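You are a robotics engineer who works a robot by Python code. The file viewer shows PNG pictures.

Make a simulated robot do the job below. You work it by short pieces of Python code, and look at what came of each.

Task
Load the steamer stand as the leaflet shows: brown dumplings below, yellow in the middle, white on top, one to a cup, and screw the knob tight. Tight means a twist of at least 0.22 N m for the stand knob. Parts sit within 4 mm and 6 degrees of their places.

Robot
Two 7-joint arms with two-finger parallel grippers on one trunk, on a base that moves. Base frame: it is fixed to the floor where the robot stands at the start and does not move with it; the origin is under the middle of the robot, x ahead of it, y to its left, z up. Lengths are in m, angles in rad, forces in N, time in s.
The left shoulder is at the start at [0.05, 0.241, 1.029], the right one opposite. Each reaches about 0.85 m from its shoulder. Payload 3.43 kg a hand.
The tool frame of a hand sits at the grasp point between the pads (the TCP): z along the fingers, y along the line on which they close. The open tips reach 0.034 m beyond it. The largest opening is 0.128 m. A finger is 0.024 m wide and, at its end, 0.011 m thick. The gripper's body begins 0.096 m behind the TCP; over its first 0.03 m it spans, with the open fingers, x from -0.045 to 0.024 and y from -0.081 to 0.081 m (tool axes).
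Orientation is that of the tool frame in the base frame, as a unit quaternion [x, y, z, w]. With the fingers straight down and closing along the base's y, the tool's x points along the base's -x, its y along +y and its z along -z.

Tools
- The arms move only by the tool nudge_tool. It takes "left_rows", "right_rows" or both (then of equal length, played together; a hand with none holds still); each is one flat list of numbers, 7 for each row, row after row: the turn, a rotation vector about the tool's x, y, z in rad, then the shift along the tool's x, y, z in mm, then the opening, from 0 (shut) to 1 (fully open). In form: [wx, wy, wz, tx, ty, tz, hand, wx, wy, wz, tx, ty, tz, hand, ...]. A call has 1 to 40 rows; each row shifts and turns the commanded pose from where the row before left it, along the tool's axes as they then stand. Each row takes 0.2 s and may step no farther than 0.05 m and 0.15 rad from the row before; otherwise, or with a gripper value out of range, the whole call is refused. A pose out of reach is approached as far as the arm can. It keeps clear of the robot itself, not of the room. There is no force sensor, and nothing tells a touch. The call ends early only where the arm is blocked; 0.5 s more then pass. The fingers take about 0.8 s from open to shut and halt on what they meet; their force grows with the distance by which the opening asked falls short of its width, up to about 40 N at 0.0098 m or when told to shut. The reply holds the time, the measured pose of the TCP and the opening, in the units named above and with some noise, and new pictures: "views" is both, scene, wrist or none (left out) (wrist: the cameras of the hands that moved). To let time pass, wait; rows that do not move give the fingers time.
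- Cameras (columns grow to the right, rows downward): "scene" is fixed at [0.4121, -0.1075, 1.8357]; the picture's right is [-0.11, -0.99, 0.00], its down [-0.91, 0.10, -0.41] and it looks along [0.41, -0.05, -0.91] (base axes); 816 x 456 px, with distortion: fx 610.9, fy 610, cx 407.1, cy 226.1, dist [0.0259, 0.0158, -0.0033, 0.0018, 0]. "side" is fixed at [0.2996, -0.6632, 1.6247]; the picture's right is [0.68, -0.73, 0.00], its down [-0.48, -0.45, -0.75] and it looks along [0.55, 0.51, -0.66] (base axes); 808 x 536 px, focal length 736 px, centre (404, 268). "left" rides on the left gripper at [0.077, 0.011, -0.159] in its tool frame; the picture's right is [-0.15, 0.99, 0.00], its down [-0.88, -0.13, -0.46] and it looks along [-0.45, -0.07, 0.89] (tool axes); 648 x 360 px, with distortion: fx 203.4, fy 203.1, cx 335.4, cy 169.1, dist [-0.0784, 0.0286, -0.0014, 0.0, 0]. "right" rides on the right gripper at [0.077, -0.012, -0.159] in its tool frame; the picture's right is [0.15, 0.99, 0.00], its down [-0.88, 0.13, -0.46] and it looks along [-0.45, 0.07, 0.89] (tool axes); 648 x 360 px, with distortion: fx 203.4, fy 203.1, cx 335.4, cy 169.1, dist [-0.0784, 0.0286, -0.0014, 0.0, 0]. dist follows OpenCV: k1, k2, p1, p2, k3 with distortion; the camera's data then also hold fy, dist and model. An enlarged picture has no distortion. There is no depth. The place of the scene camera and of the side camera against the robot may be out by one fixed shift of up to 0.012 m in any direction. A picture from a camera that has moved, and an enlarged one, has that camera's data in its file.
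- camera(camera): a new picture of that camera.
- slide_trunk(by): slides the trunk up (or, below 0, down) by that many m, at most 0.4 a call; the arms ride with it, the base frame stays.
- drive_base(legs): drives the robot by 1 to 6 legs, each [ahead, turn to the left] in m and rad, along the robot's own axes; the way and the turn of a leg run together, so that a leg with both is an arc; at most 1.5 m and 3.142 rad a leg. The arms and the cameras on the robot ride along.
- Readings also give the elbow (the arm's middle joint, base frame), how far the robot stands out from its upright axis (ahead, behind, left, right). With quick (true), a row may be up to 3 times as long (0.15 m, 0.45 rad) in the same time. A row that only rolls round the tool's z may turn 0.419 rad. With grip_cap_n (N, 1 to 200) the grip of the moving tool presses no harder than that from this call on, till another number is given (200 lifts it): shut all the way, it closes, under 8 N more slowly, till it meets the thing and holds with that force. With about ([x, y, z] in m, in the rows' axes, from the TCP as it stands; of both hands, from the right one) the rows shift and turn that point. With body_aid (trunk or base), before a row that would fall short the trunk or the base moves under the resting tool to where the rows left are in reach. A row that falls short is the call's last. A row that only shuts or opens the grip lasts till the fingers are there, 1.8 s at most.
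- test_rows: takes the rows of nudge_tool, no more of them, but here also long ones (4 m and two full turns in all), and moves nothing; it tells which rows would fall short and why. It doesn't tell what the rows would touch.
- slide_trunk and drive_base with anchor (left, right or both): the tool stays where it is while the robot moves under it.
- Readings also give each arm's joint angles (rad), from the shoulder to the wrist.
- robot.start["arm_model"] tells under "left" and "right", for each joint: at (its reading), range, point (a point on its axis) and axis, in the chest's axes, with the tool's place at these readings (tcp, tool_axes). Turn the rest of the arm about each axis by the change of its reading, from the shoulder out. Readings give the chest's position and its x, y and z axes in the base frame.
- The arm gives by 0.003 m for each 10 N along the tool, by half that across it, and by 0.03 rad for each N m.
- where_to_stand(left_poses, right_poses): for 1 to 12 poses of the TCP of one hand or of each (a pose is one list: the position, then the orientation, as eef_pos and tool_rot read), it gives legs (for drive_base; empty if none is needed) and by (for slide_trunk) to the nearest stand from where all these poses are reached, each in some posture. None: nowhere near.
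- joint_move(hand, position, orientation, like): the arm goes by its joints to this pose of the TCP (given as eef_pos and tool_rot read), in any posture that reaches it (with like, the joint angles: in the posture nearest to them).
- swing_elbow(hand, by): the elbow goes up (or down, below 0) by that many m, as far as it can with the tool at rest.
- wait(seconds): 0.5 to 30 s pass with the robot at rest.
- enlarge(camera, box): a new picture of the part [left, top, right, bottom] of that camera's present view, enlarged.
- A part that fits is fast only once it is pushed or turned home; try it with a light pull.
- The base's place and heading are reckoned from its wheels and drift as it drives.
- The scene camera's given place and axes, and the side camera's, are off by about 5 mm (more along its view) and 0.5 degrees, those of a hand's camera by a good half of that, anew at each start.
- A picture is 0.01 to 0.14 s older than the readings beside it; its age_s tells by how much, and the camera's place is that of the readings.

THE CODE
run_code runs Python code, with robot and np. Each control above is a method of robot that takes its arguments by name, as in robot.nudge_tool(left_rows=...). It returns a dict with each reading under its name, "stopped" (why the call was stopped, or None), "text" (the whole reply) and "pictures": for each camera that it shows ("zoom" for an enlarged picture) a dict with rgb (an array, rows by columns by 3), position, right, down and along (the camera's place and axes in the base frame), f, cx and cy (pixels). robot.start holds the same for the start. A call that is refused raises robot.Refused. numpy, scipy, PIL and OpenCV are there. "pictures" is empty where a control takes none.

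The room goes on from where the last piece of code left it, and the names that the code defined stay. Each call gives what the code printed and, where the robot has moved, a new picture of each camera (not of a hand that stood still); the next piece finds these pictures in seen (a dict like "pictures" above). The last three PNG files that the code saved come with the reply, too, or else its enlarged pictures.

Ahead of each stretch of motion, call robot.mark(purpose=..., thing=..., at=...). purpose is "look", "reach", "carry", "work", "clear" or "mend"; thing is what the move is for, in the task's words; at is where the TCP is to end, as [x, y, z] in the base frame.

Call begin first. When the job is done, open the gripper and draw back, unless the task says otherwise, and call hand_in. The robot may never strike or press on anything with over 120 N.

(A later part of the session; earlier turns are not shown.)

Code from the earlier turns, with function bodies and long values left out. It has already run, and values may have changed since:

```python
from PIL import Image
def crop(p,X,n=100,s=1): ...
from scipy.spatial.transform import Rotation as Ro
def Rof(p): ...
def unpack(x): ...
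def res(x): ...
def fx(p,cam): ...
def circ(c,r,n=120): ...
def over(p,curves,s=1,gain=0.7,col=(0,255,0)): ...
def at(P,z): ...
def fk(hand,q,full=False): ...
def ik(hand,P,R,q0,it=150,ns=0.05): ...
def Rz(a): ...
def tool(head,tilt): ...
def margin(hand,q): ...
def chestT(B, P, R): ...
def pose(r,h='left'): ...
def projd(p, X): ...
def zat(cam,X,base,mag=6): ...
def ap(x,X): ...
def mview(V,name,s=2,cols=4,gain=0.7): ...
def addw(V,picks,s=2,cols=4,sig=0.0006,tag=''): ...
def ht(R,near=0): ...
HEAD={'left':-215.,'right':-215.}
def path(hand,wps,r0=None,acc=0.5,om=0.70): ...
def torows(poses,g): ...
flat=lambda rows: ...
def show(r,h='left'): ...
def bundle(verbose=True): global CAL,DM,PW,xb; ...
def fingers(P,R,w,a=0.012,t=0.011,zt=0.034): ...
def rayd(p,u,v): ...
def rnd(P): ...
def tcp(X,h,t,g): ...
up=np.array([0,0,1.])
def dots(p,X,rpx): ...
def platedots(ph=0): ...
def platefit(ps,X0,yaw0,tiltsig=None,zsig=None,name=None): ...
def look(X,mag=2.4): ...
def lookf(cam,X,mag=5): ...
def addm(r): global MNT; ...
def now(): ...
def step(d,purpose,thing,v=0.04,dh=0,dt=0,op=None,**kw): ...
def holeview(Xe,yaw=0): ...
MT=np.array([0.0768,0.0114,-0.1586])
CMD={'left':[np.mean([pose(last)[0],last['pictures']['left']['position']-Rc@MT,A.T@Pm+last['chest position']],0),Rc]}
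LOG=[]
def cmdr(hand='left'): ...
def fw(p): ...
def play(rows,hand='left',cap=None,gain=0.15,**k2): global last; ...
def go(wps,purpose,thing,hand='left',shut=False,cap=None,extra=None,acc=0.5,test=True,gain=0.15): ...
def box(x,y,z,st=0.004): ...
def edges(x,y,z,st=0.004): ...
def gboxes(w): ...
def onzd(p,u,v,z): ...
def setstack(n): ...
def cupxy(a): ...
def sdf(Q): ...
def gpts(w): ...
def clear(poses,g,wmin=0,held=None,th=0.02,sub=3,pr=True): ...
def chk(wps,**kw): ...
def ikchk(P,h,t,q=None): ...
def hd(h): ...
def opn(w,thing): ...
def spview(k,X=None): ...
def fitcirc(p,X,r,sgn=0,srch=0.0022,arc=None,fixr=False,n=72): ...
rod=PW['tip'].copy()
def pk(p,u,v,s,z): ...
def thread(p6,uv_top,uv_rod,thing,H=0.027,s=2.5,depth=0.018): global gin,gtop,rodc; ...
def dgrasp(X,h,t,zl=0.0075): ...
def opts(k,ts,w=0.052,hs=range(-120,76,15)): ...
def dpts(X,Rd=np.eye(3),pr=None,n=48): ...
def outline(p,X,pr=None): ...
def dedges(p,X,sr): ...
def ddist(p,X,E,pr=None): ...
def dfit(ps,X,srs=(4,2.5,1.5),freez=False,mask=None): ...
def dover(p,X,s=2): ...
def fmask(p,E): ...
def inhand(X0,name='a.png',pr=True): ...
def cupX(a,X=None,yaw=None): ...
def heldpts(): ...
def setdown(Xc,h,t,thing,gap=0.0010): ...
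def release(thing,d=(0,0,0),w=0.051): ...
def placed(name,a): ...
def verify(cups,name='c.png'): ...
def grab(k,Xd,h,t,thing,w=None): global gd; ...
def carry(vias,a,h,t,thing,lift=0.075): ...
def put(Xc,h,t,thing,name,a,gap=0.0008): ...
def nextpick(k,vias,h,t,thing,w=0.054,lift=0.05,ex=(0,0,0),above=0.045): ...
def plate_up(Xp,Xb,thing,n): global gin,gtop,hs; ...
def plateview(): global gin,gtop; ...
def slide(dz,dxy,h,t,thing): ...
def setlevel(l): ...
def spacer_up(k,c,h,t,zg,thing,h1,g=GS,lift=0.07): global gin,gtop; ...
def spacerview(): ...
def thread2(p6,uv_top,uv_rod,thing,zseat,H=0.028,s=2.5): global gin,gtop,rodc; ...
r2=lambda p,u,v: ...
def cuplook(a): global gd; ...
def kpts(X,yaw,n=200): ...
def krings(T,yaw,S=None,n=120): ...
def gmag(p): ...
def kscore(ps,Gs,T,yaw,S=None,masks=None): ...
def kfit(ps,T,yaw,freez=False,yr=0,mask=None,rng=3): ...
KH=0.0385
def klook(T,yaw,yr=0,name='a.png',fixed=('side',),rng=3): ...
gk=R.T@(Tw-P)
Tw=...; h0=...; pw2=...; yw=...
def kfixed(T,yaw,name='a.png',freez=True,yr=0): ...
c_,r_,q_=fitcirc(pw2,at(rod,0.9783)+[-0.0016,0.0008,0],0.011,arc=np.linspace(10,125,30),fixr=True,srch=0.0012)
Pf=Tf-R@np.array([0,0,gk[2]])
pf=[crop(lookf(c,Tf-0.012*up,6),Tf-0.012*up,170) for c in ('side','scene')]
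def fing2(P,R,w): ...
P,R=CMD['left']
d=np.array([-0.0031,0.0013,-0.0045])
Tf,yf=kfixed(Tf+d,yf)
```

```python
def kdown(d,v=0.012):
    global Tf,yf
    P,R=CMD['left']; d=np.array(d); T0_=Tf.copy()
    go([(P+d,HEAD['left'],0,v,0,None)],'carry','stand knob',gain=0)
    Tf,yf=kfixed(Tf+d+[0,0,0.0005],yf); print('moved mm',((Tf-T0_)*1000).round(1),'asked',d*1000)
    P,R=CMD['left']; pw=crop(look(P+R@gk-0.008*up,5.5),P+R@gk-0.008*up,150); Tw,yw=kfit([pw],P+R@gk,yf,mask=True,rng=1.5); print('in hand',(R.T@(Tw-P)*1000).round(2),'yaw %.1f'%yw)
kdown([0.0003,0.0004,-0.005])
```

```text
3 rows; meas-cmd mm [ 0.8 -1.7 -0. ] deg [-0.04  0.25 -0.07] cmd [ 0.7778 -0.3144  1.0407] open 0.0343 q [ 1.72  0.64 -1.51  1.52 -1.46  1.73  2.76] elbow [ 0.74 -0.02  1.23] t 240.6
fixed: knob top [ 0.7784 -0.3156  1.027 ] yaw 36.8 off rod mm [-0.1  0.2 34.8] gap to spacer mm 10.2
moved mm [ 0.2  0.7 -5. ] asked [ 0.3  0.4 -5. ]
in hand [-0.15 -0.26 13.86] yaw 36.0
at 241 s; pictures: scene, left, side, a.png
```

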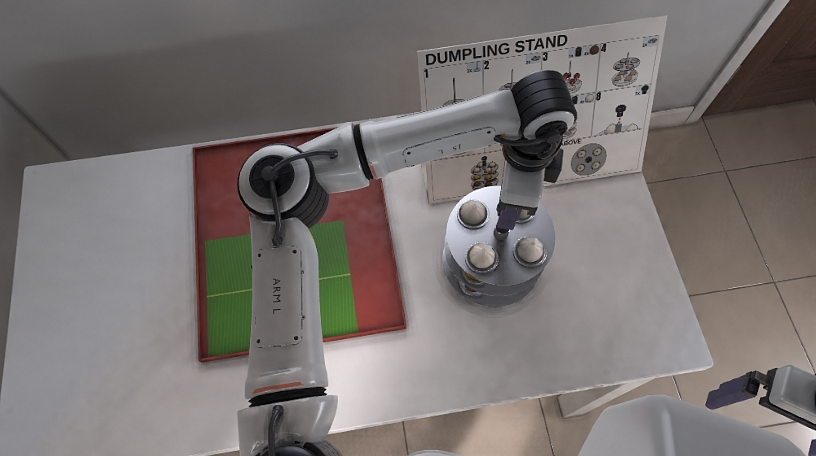

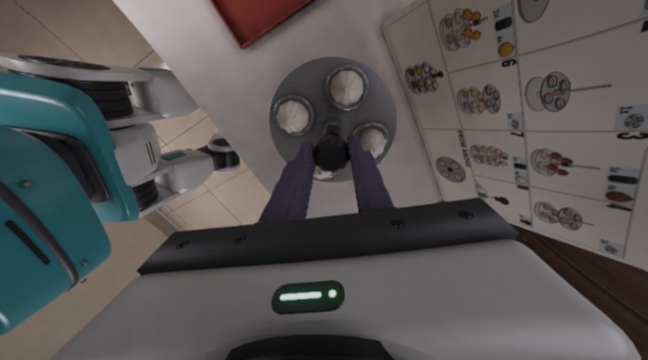

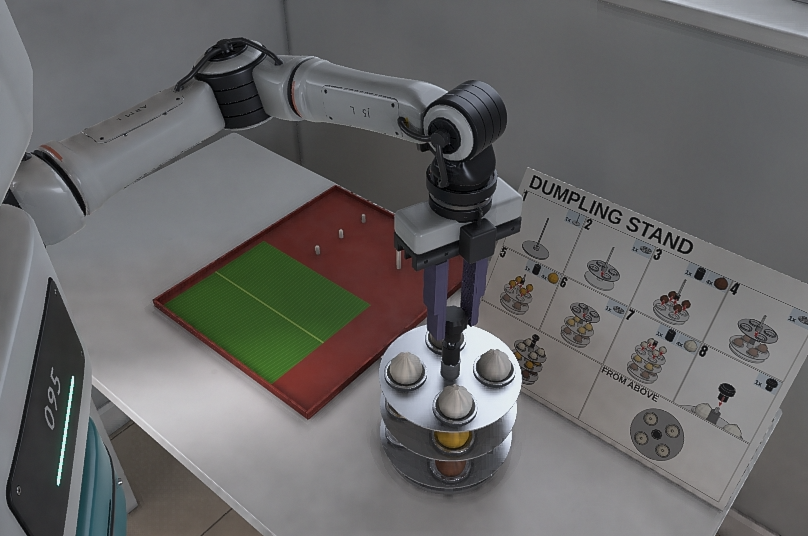

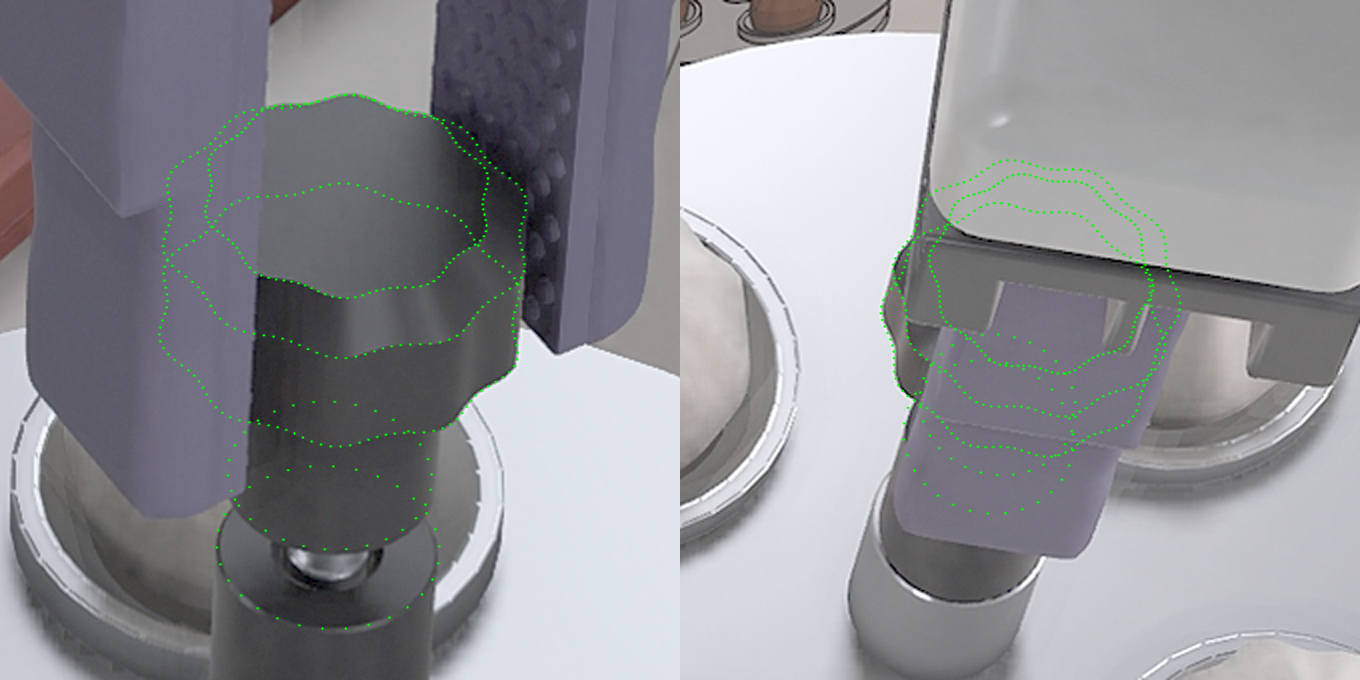

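```python
import inspect
kdown([0,0,-0.003])
```

```text
2 rows; meas-cmd mm [ 1.  -1.  -0.4] deg [-0.16  0.03 -0.07] cmd [ 0.7778 -0.3144  1.0377] open 0.0343 q [ 1.71  0.64 -1.51  1.53 -1.47  1.72  2.77] elbow [ 0.74 -0.02  1.23] t 241.4
fixed: knob top [ 0.7779 -0.3157  1.0242] yaw 36.4 off rod mm [-0.6  0.2 32.1] gap to spacer mm 7.4
moved mm [-0.5 -0.1 -2.7] asked [ 0.  0. -3.]
in hand [-0.13 -0.2  13.86] yaw 35.9
at 241 s; pictures: scene, side, a.png
```

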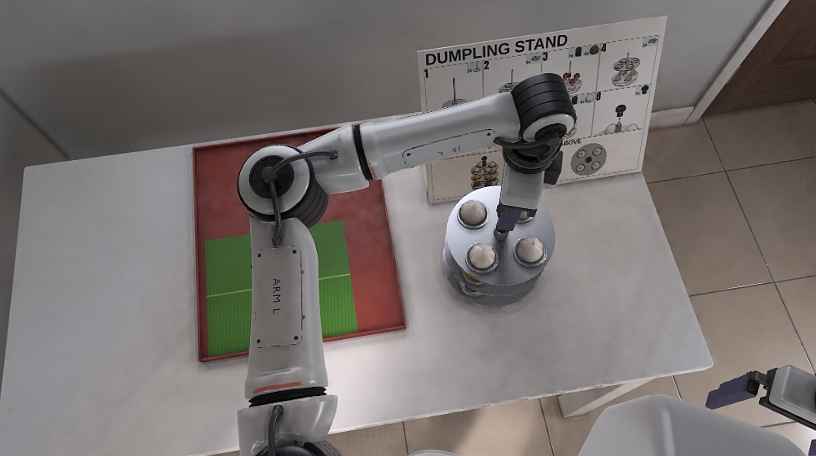

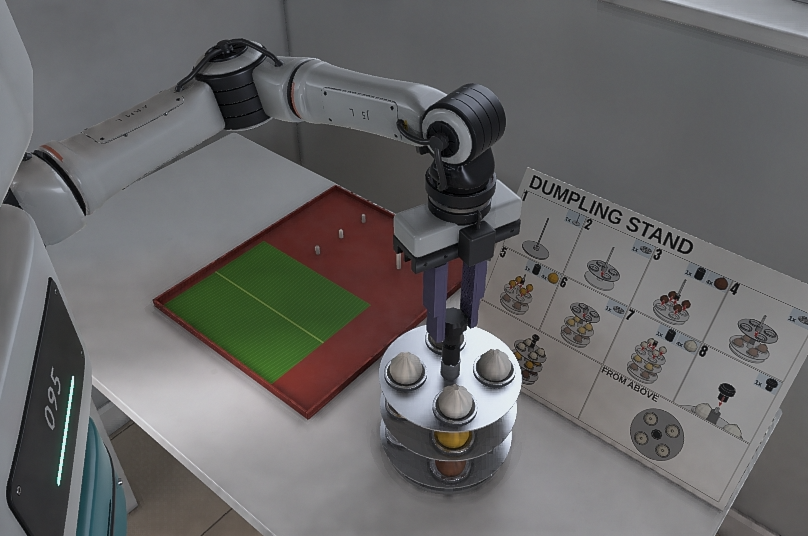

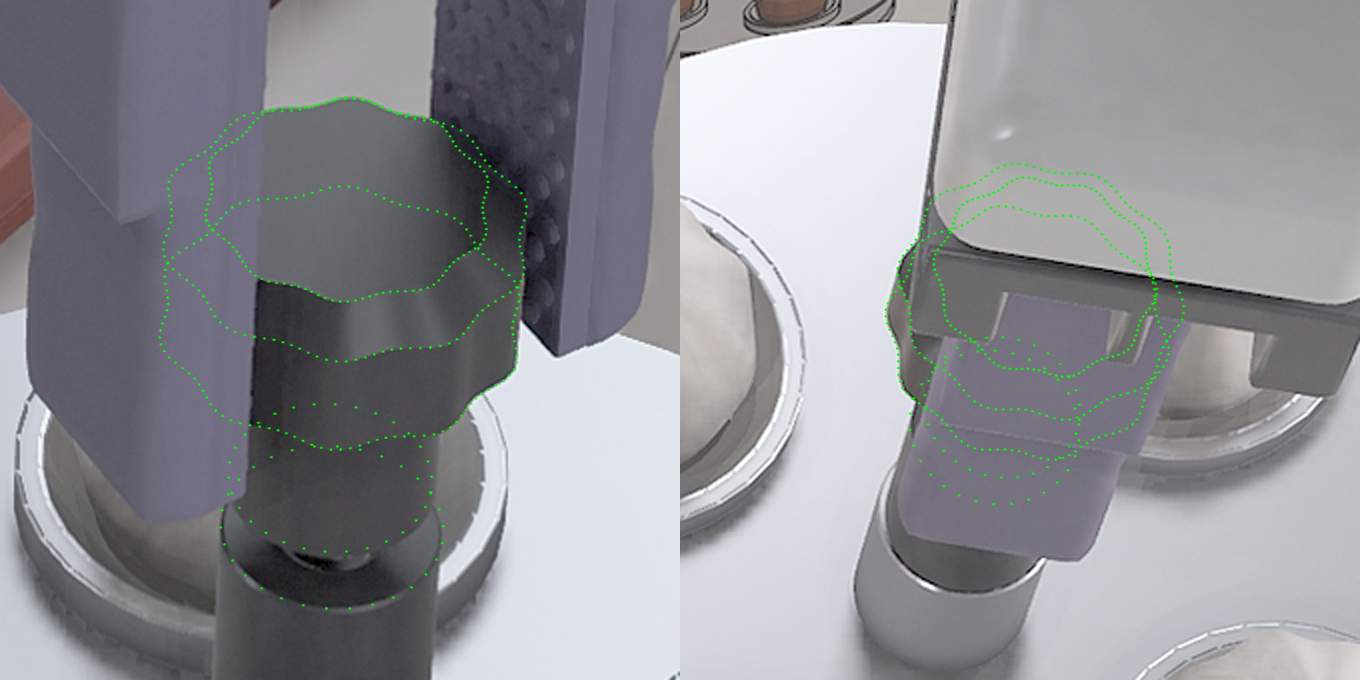

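```python
kdown([0,0,-0.003])
```

```text
2 rows; meas-cmd mm [ 1.4 -1.   1.2] deg [-0.12 -0.23  0.02] cmd [ 0.7778 -0.3144  1.0347] open 0.0343 q [ 1.71  0.64 -1.51  1.53 -1.47  1.72  2.77] elbow [ 0.74 -0.02  1.23] t 241.9
fixed: knob top [ 0.7784 -0.3158  1.022 ] yaw 36.3 off rod mm [-0.   0.1 29.9] gap to spacer mm 5.2
moved mm [ 0.6 -0.1 -2.2] asked [ 0.  0. -3.]
in hand [-0.15 -0.1  13.86] yaw 36.1
at 242 s; pictures: scene, side, a.png
```

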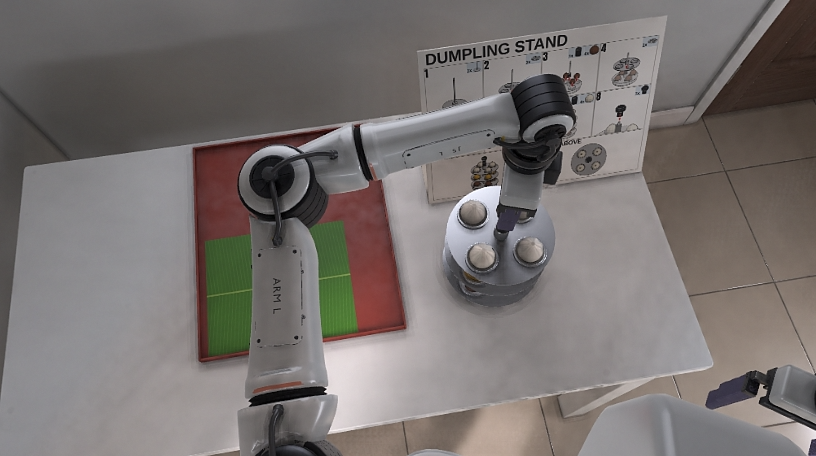

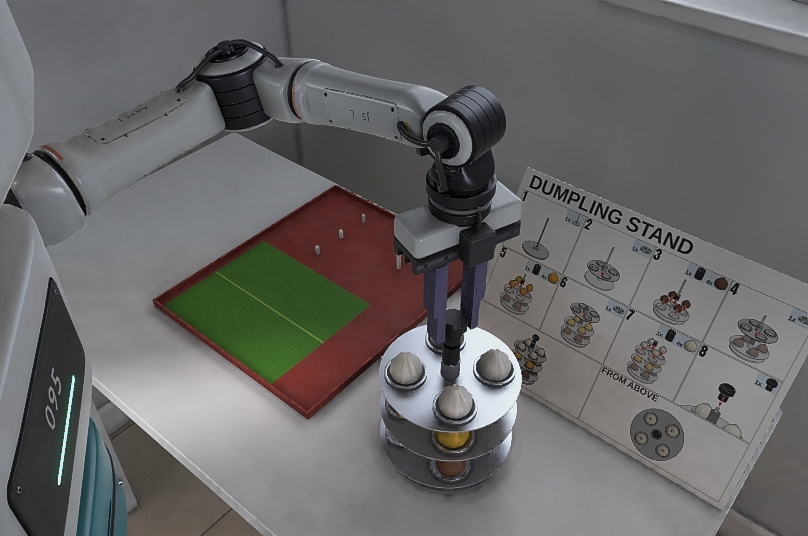

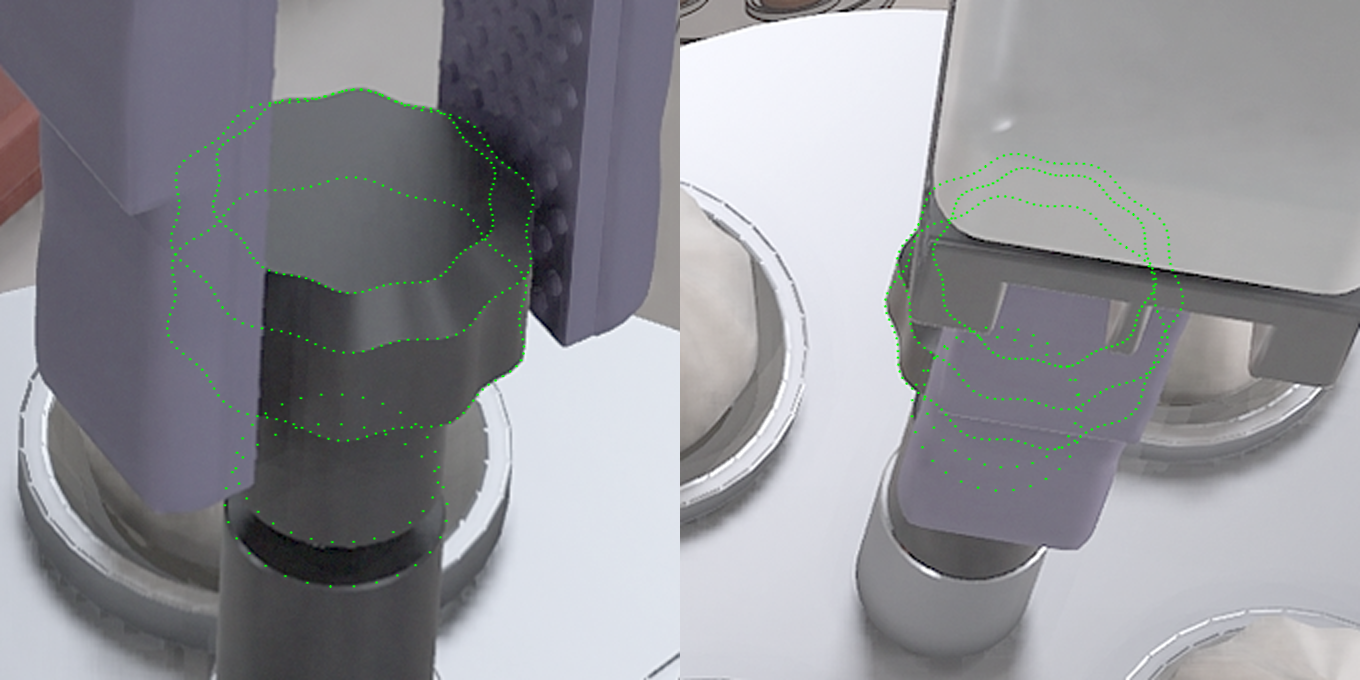

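```python
def avgpose(n=8):
    Ps=[];Rs=[]
    for i in range(n):
        r=robot.camera(camera='left'); p=r['pictures']['left']
        if 'left_eef_pos' in r:
            Pr,Rr=pose(r,'left'); Ps.append(Pr); Rs.append(Rr)
        else:
            Rr=CMD['left'][1]
        Ps.append(p['position']-Rr@MT)
    return np.array(Ps),Rs,r
Ps,Rs,r=avgpose(); print(r.keys()); print(((Ps-CMD['left'][0])*1000).round(1)); print(((Ps.mean(0)-CMD['left'][0])*1000).round(2))
print([ (np.round(l[1]*1000,1),np.degrees(l[2]).round(2)) for l in LOG[-8:]])
Tf,yf=kfixed(Tf,yf)
```

```text
dict_keys(['stopped', 'text', 'taken', 'pictures'])
[[ 0.3 -0.5  1.2]
 [ 0.3 -0.5  1.2]
 [ 0.3 -0.5  1.2]
 [ 0.3 -0.5  1.2]
 [ 0.3 -0.5  1.2]
 [ 0.3 -0.5  1.2]
 [ 0.3 -0.5  1.2]
 [ 0.3 -0.5  1.2]]
[ 0.26 -0.53  1.23]
[(array([-1.3,  0.4, -0.5]), array([-0.16, -0.2 ,  0.03])), (array([ 1.1, -1.1, -0.5]), array([ 0.05, -0.1 ,  0.03])), (array([ 1.1, -0.9, -0.5]), array([-0.02, -0.24,  0.02])), (array([ 2.1, -1.2, -0.9]), array([-0.07,  0.09, -0.07])), (array([ 1.5, -1.1,  0.8]), array([-0.04,  0.25, -0.07])), (array([ 0.8, -1.7, -0. ]), array([-0.04,  0.25, -0.07])), (array([ 1. , -1. , -0.4]), array([-0.16,  0.03, -0.07])), (array([ 1.4, -1. ,  1.2]), array([-0.12, -0.23,  0.02]))]
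fixed: knob top [ 0.7785 -0.3158  1.022 ] yaw 36.3 off rod mm [-0.   0.1 29.8] gap to spacer mm 5.2
at 242 s; pictures: a.png
```

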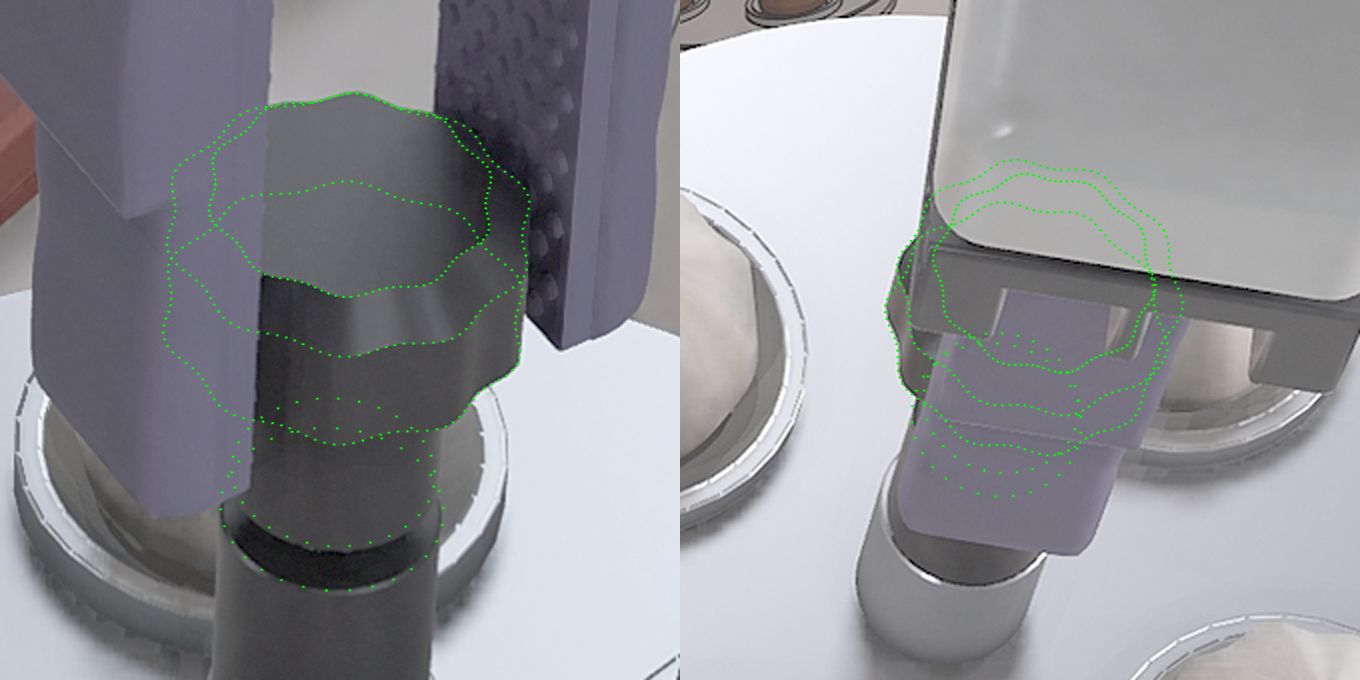

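```python
def screw(deg,feed,dxy=(0,0),step=0.145,cap=None,purpose='work'):
    """clockwise from above by deg; feed (m) down; dxy (m) correction in base frame"""
    P,R=CMD['left']; a=np.radians(deg)
    # speed profile with soft ends
    n=int(np.ceil(abs(a)/step))+1
    w=np.ones(n); w[0]=w[-1]=0.5; w/=w.sum()
    d=np.array([dxy[0],dxy[1],-feed]); rows=[]; Rk=R.copy()
    for k in w:
        rows.append([0,0,float(a*k)]+[float(x) for x in Rk.T@d*k*1000]+[0.0]); Rk=Rk@Ro.from_rotvec([0,0,a*k]).as_matrix()
    t=robot.test_rows(left_rows=flat(rows))
    if 'every row is in reach' not in t['text']: raise Exception(t['text'])
    robot.mark(purpose=purpose,thing='stand knob',at=rnd(P+d)); play(rows,cap=cap,gain=0); HEAD['left']-=deg
screw(108,0.0008)
Tf,yf=kfixed(Tf-[0,0,0.0007],yf-108+108,yr=6)
```

```text
14 rows; meas-cmd mm [ 1.2 -1.3  1.6] deg [-0.22 -0.29  0.11] cmd [ 0.7778 -0.3144  1.0339] open 0.034 q [ 1.67  0.64 -1.46  1.53 -1.5   1.74  0.89] elbow [ 0.74 -0.02  1.22] t 245.3
fixed: knob top [ 0.7782 -0.3157  1.0221] yaw 38.1 off rod mm [-0.3  0.2 29.9] gap to spacer mm 5.3
at 245 s; pictures: scene, left, side, a.png
```

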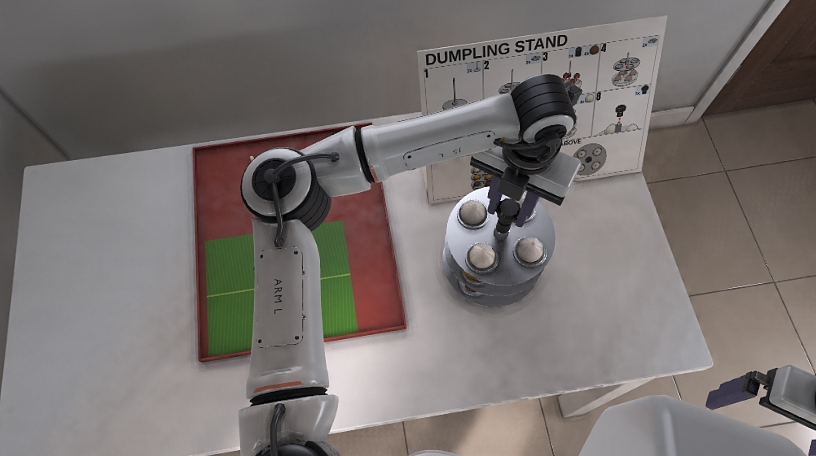

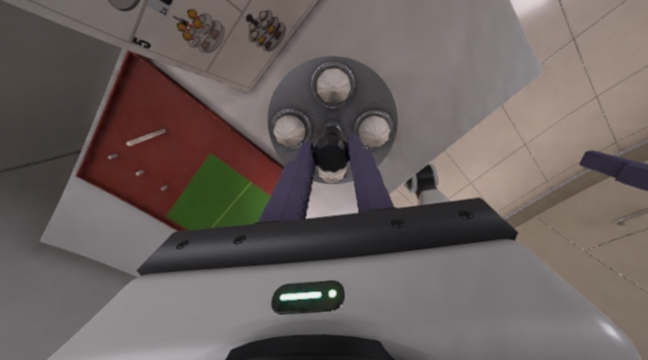

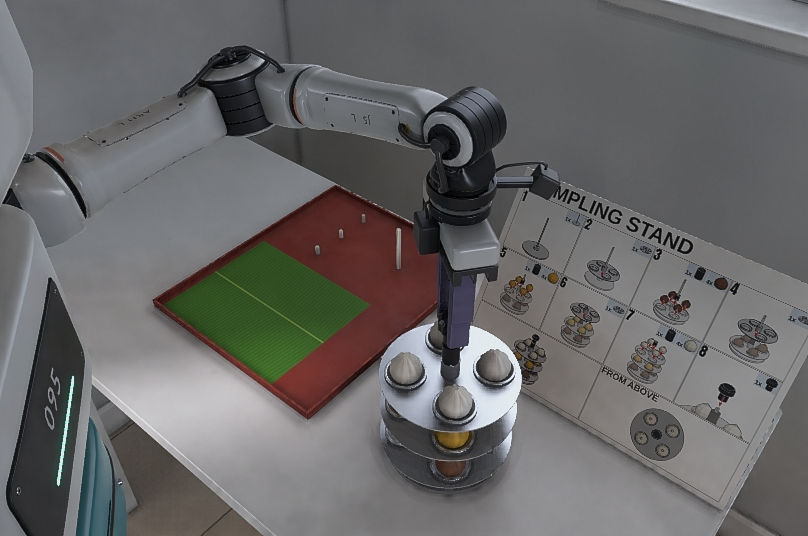

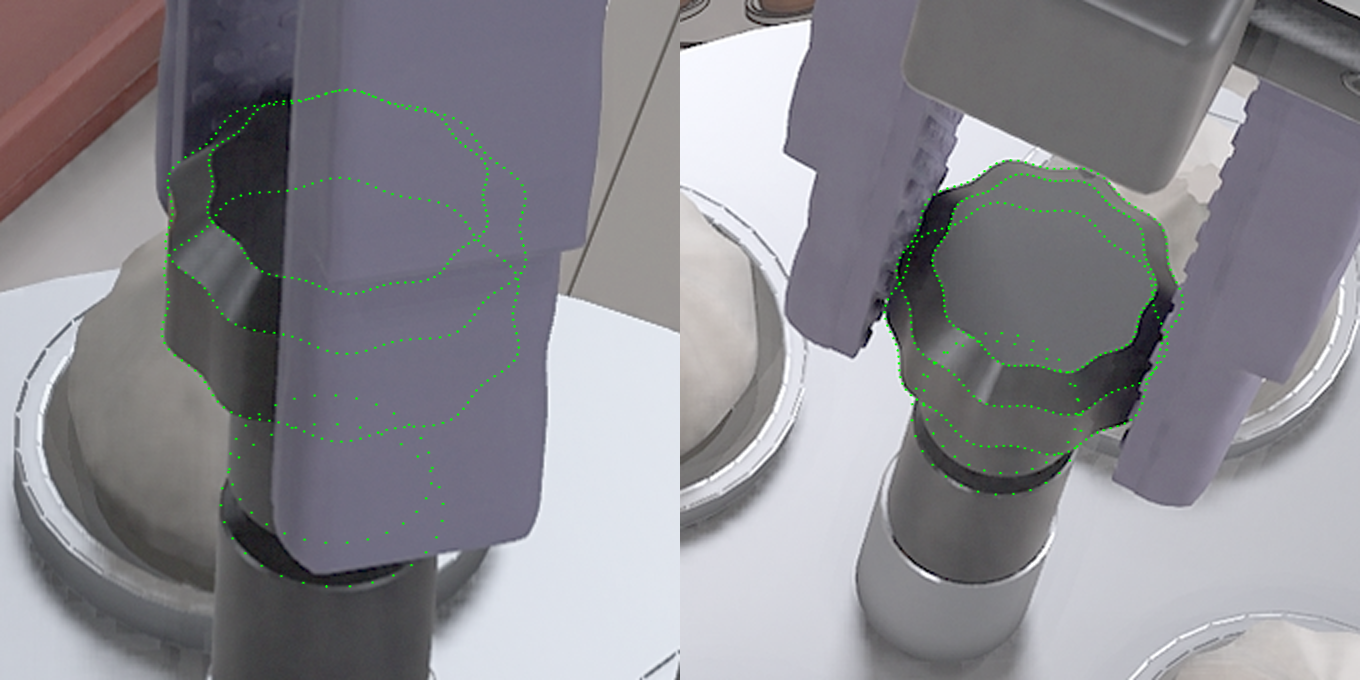

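```python
screw(210,0.0)
Tf,yf=kfixed(Tf-[0,0,0.0005],yf-210+216,yr=6)
P,R=CMD['left']; pw=crop(look(P+R@gk-0.008*up,5.5),P+R@gk-0.008*up,150); Tw,yw=kfit([pw],P+R@gk,yf,mask=True,rng=1.5,yr=4); print('in hand',(R.T@(Tw-P)*1000).round(2),'yaw %.1f'%yw)
```

```text
27 rows; meas-cmd mm [ 1.  -1.3 -0.8] deg [-0.1   0.06 -0.33] cmd [ 0.7778 -0.3144  1.0339] open 0.034 q [ 1.63  0.64 -1.41  1.53 -1.53  1.77 -2.78] elbow [ 0.74 -0.02  1.21] t 251.5
fixed: knob top [ 0.7784 -0.3158  1.021 ] yaw 44.8 off rod mm [-0.1  0.1 28.8] gap to spacer mm 4.2
in hand [-0.32 -0.31 13.86] yaw 44.9
at 252 s; pictures: scene, left, side, a.png
```

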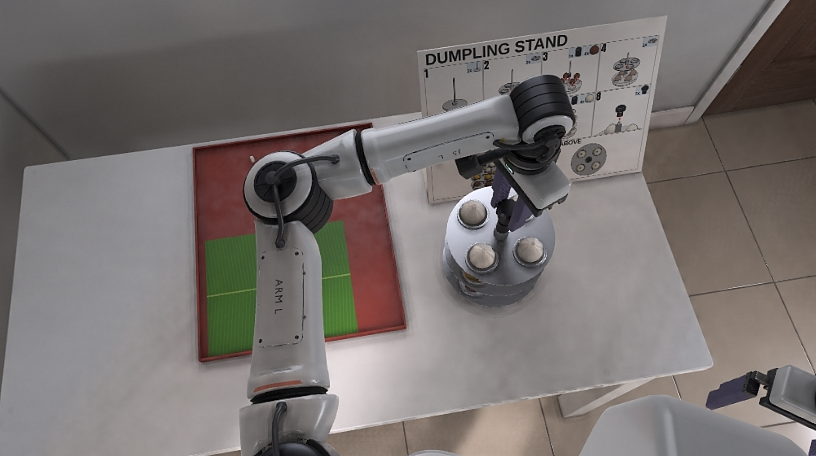

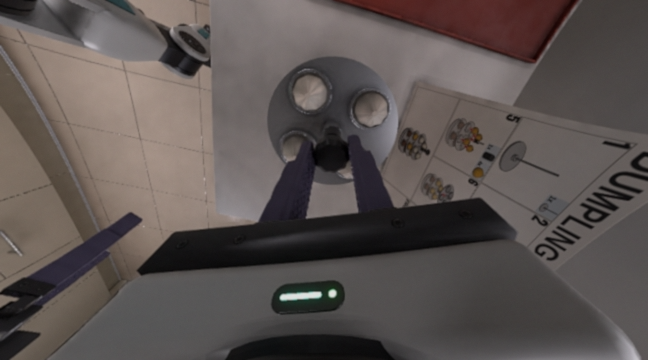

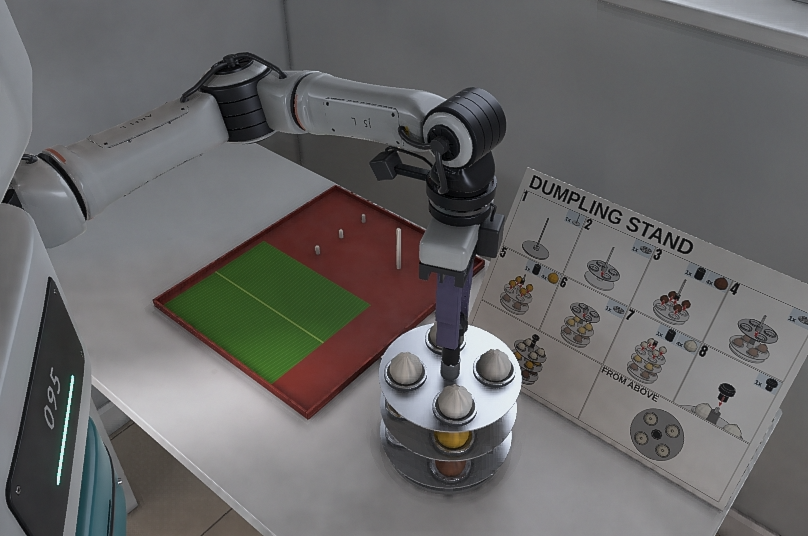

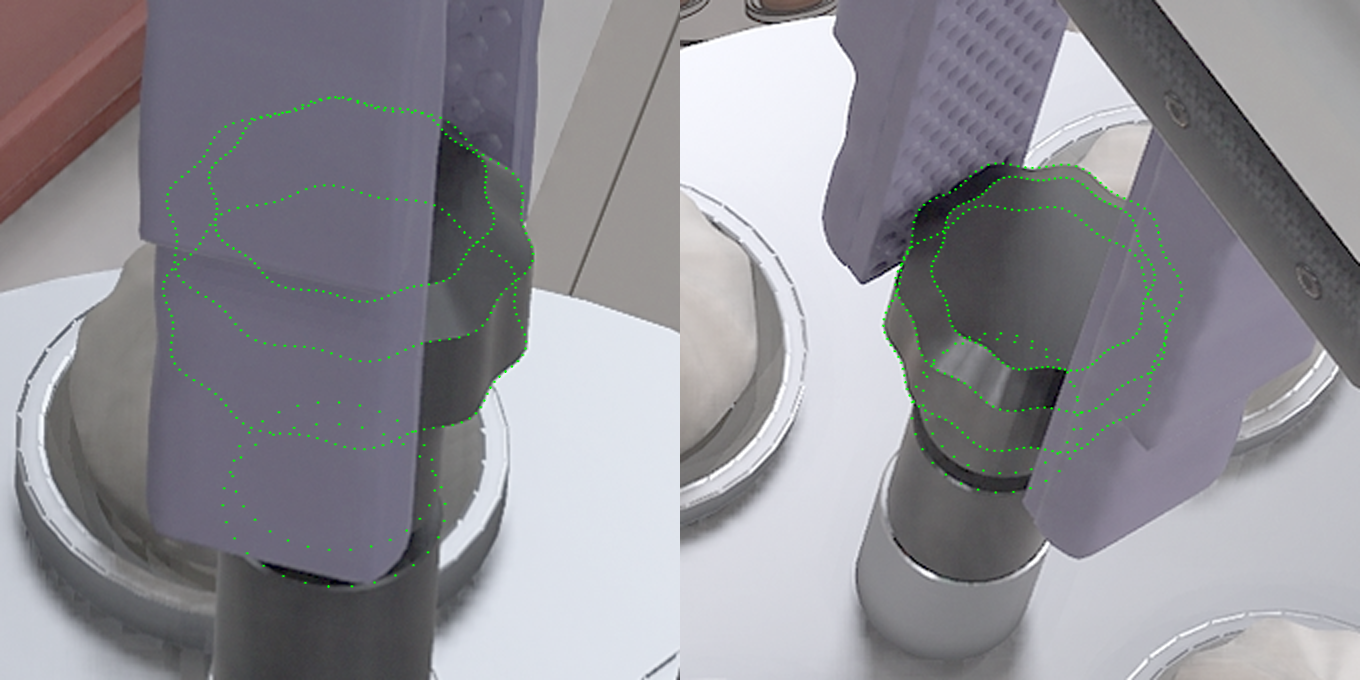

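```python
def regrip(deg,w=0.047,cap=None):
    P,R=CMD['left']; a=np.radians(deg); n=int(np.ceil(a/0.41))+1
    k=np.ones(n); k[0]=k[-1]=0.5; k/=k.sum()
    rows=[[0,0,0,0,0,0,w/0.128]]+[[0,0,-float(a*x),0,0,0,w/0.128] for x in k]+[[0,0,0,0,0,0,0.0]]
    t=robot.test_rows(left_rows=flat(rows))
    if 'every row is in reach' not in t['text']: raise Exception(t['text'])
    robot.mark(purpose='reach',thing='stand knob',at=rnd(P)); play(rows,cap=cap,gain=0); HEAD['left']+=deg
def kboth(dz,yaw,yr=6):
    global Tf,yf,gk
    Tf,yf=kfixed(Tf-[0,0,dz],yaw,yr=yr)
    P,R=CMD['left']; pw=crop(look(Tf-0.008*up,5.5),Tf-0.008*up,150); Tw,yw=kfit([pw],Tf,yf,mask=True,rng=2,yr=4); print('in hand',(R.T@(Tw-P)*1000).round(2),'yaw %.1f'%yw,'lag vs hand %.1f'%((yf-HEAD['left']+18)%36-18))
regrip(325)
kboth(0,yf)
```

```text
17 rows; meas-cmd mm [ 1.2  0.3 -1.5] deg [-0.16  0.02 -0.2 ] cmd [ 0.7778 -0.3144  1.0339] open 0.0341 q [ 1.71  0.65 -1.52  1.53 -1.47  1.7   2.89] elbow [ 0.74 -0.02  1.23] t 257.4
fixed: knob top [ 0.7784 -0.3158  1.0209] yaw 45.0 off rod mm [-0.1  0.1 28.8] gap to spacer mm 4.1
in hand [-1.46 -0.21 12.93] yaw 44.8 lag vs hand 2.0
at 257 s; pictures: scene, left, side, a.png
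```

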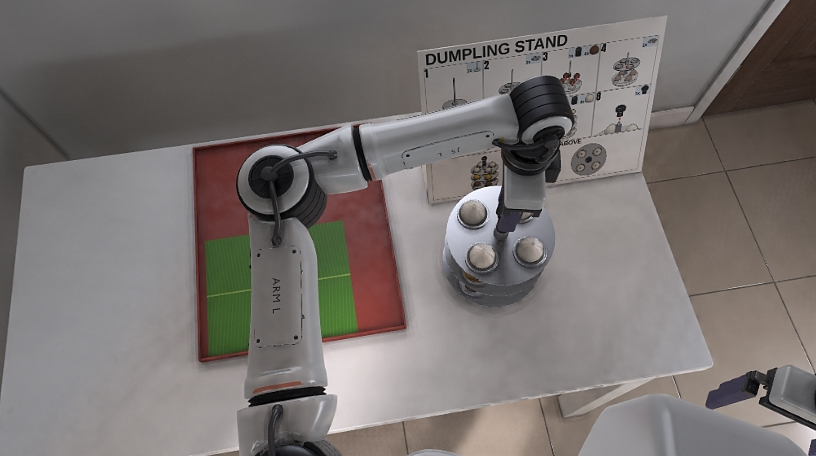

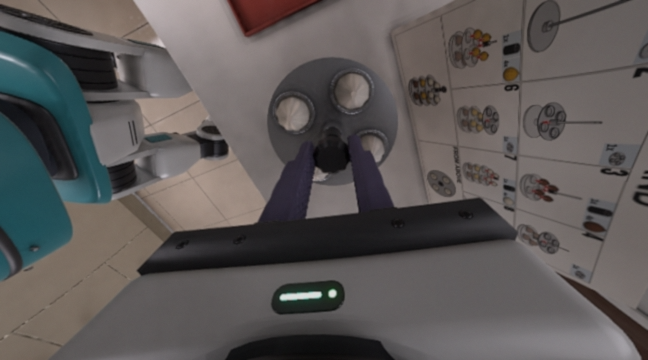

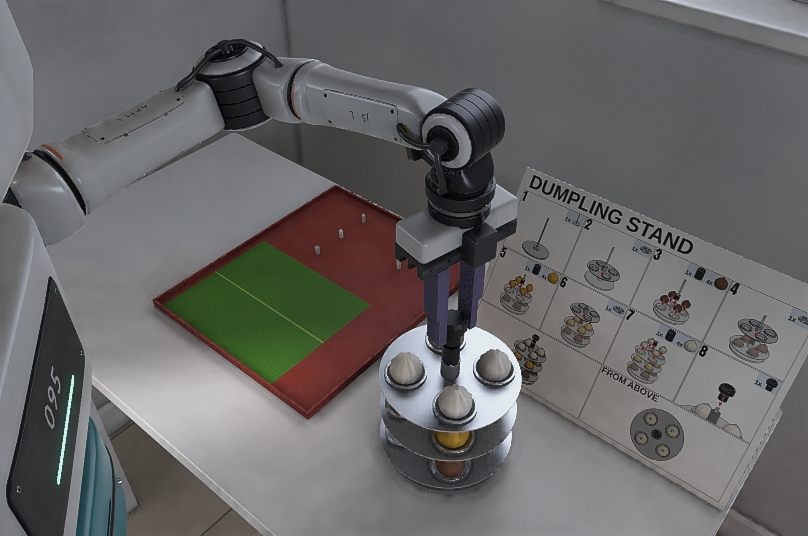

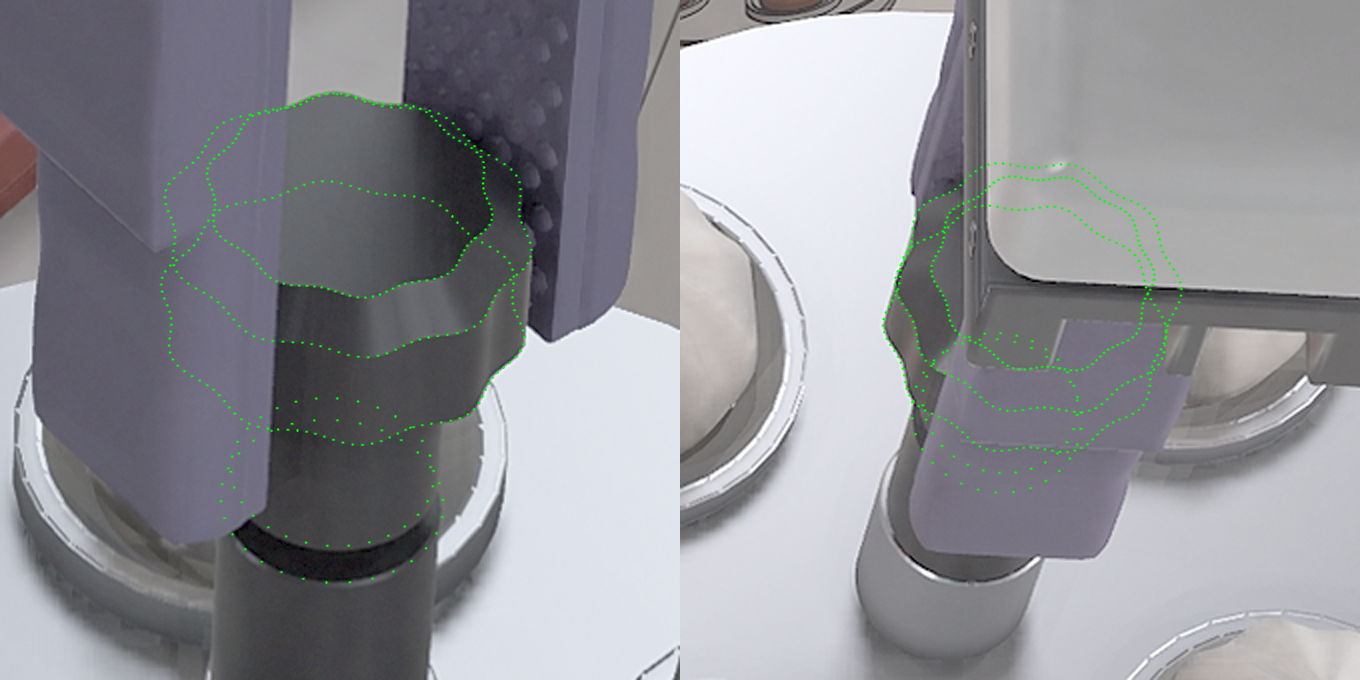

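```python
def screw(deg,feed,o=(0,0),dxy=(0,0),step=0.145,cap=None,purpose='work'):
    """clockwise from above by deg about the knob axis (o: knob in tool x,y, mm)"""
    P,R=CMD['left']; a=np.radians(deg); o=np.array([o[0],o[1],0.0])
    n=int(np.ceil(abs(a)/step))+1
    w=np.ones(n); w[0]=w[-1]=0.5; w/=w.sum()
    d=np.array([dxy[0],dxy[1],-feed]); rows=[]; Rk=R.copy(); Pk=P.copy()
    for k in w:
        D=Ro.from_rotvec([0,0,a*k]).as_matrix(); s=Rk.T@d*k*1000+o-D@o
        rows.append([0,0,float(a*k)]+[float(x) for x in s]+[0.0]); Pk=Pk+Rk@s/1000; Rk=Rk@D
    t=robot.test_rows(left_rows=flat(rows))
    if 'every row is in reach' not in t['text']: raise Exception(t['text'])
    robot.mark(purpose=purpose,thing='stand knob',at=rnd(Pk)); play(rows,cap=cap,gain=0); HEAD['left']-=deg
print(HEAD)
screw(322,0.0016,o=(-1.3,-0.2))
kboth(0.0016,yf-322+324)
```

```text
{'left': 79, 'right': -215.0}
40 rows; meas-cmd mm [ 0.8 -1.  -0.5] deg [ 0.2  -0.12 -0.34] cmd [ 0.7769 -0.3144  1.0323] open 0.0341 q [ 1.62  0.64 -1.4   1.53 -1.54  1.78 -2.73] elbow [ 0.74 -0.02  1.21] t 265.8
fixed: knob top [ 0.7784 -0.3158  1.0198] yaw 46.2 off rod mm [-0.1  0.1 27.7] gap to spacer mm 3.0
in hand [-1.15 -0.17 12.44] yaw 46.1 lag vs hand 1.2
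at 266 s; pictures: scene, left, side, a.png
```

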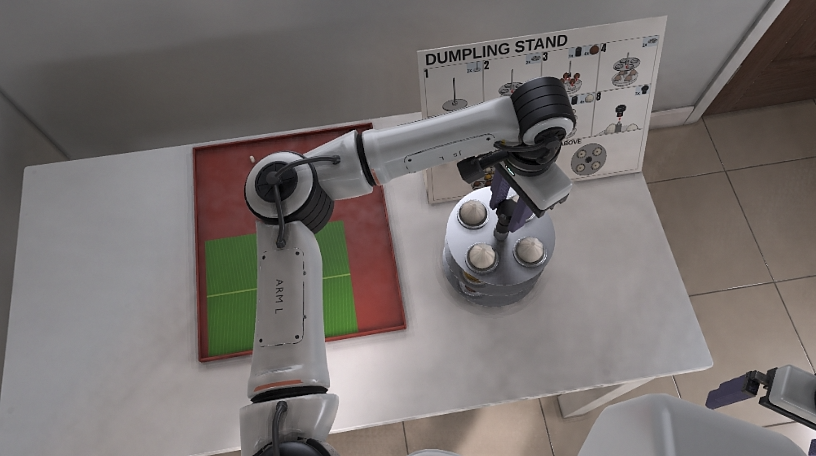

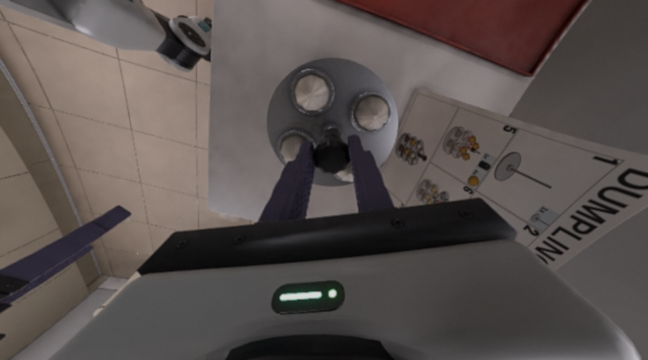

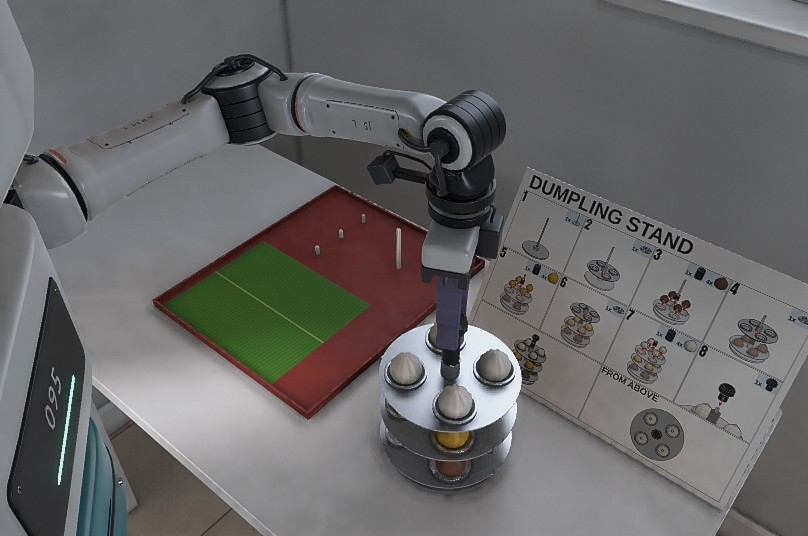

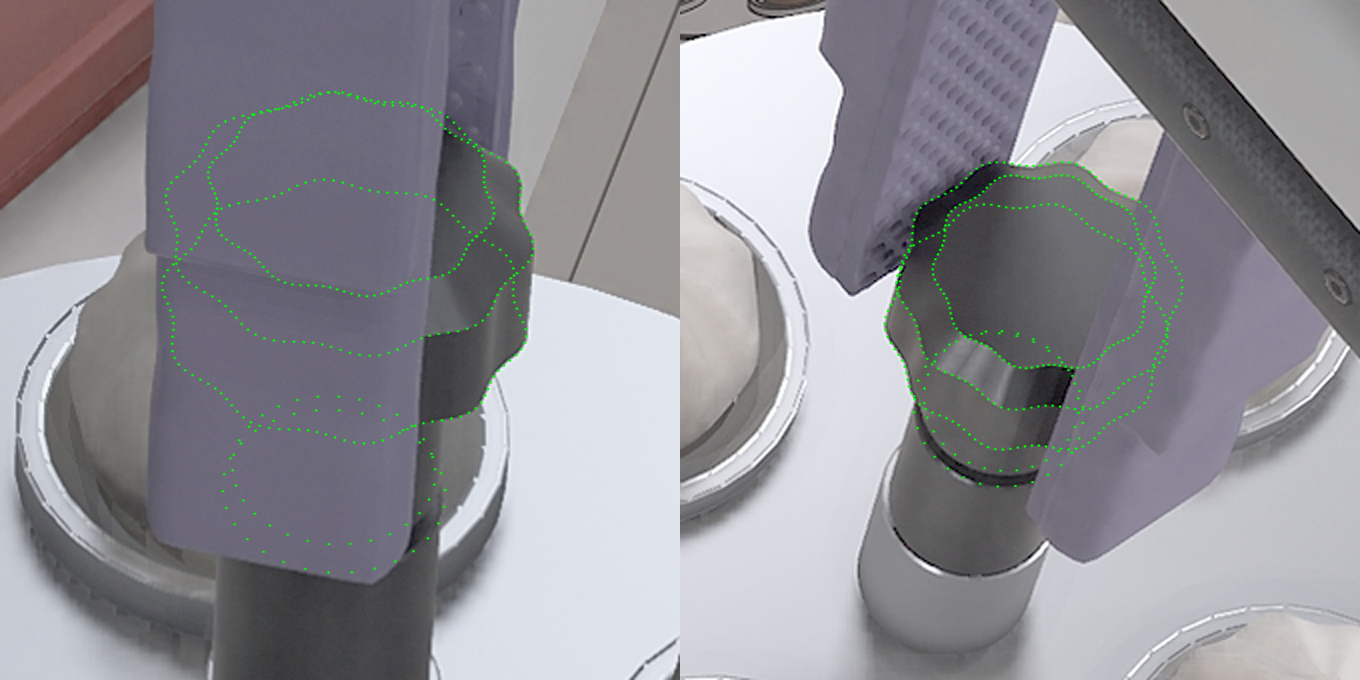

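```python
def regrip(deg,C=None,w=0.047,cap=None):
    P,R=CMD['left']; a=np.radians(deg); e=0.145; n=int(np.ceil((a-2*e)/0.41))
    d=np.zeros(3) if C is None else np.array([C[0]-P[0],C[1]-P[1],0]); g=w/0.128
    rows=[[0,0,0,0,0,0,g],[0,0,-e]+[float(x) for x in R.T@d*1000]+[g]]+[[0,0,-float((a-2*e)/n),0,0,0,g]]*n+[[0,0,-e,0,0,0,g],[0,0,0,0,0,0,0.0]]
    t=robot.test_rows(left_rows=flat(rows))
    if 'every row is in reach' not in t['text']: raise Exception(t['text'])
    robot.mark(purpose='reach',thing='stand knob',at=rnd(P+d)); play(rows,cap=cap,gain=0); HEAD['left']+=deg
def kboth(dz,yaw,yr=6):
    global Tf,yf,gk
    Tf,yf=kfixed(Tf-[0,0,dz],yaw,yr=yr)
    P,R=CMD['left']; pw=crop(look(Tf-0.008*up,5.5),Tf-0.008*up,150); Tw,yw=kfit([pw],Tf,yf,mask=True,rng=2,yr=4); gk=R.T@(Tw-P); print('in hand',(gk*1000).round(2),'yaw %.1f'%yw,'lag vs hand %.1f'%((yf-HEAD['left']+18)%36-18))
regrip(322,C=(0.7774,-0.3156))
kboth(0,yf)
assert np.linalg.norm(gk[:2])<0.002
screw(326,0.0011,o=gk[:2]*1000*0.9,step=0.149)
kboth(0.0011,yf-326+324)
```

```text
17 rows; meas-cmd mm [ 2.1 -1.1  1. ] deg [-0.09 -0.07 -0.45] cmd [ 0.7774 -0.3156  1.0323] open 0.0348 q [ 1.7   0.64 -1.51  1.53 -1.48  1.71  2.88] elbow [ 0.74 -0.02  1.22] t 271.5
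fixed: knob top [ 0.7783 -0.3158  1.0199] yaw 45.5 off rod mm [-0.2  0.1 27.7] gap to spacer mm 3.1
in hand [ 1.16 -0.1  12.39] yaw 45.4 lag vs hand 2.5
40 rows; meas-cmd mm [ 1.7 -0.5  1.2] deg [-0.22 -0.13 -0.57] cmd [ 0.778  -0.3155  1.0312] open 0.0348 q [ 1.62  0.64 -1.4   1.53 -1.54  1.77 -2.8 ] elbow [ 0.74 -0.02  1.21] t 280.0
fixed: knob top [ 0.7782 -0.3158  1.0187] yaw 43.8 off rod mm [-0.3  0.1 26.6] gap to spacer mm 1.9
in hand [ 1.3  -0.13 12.42] yaw 43.4 lag vs hand 2.8
at 280 s; pictures: scene, left, side, a.png
```

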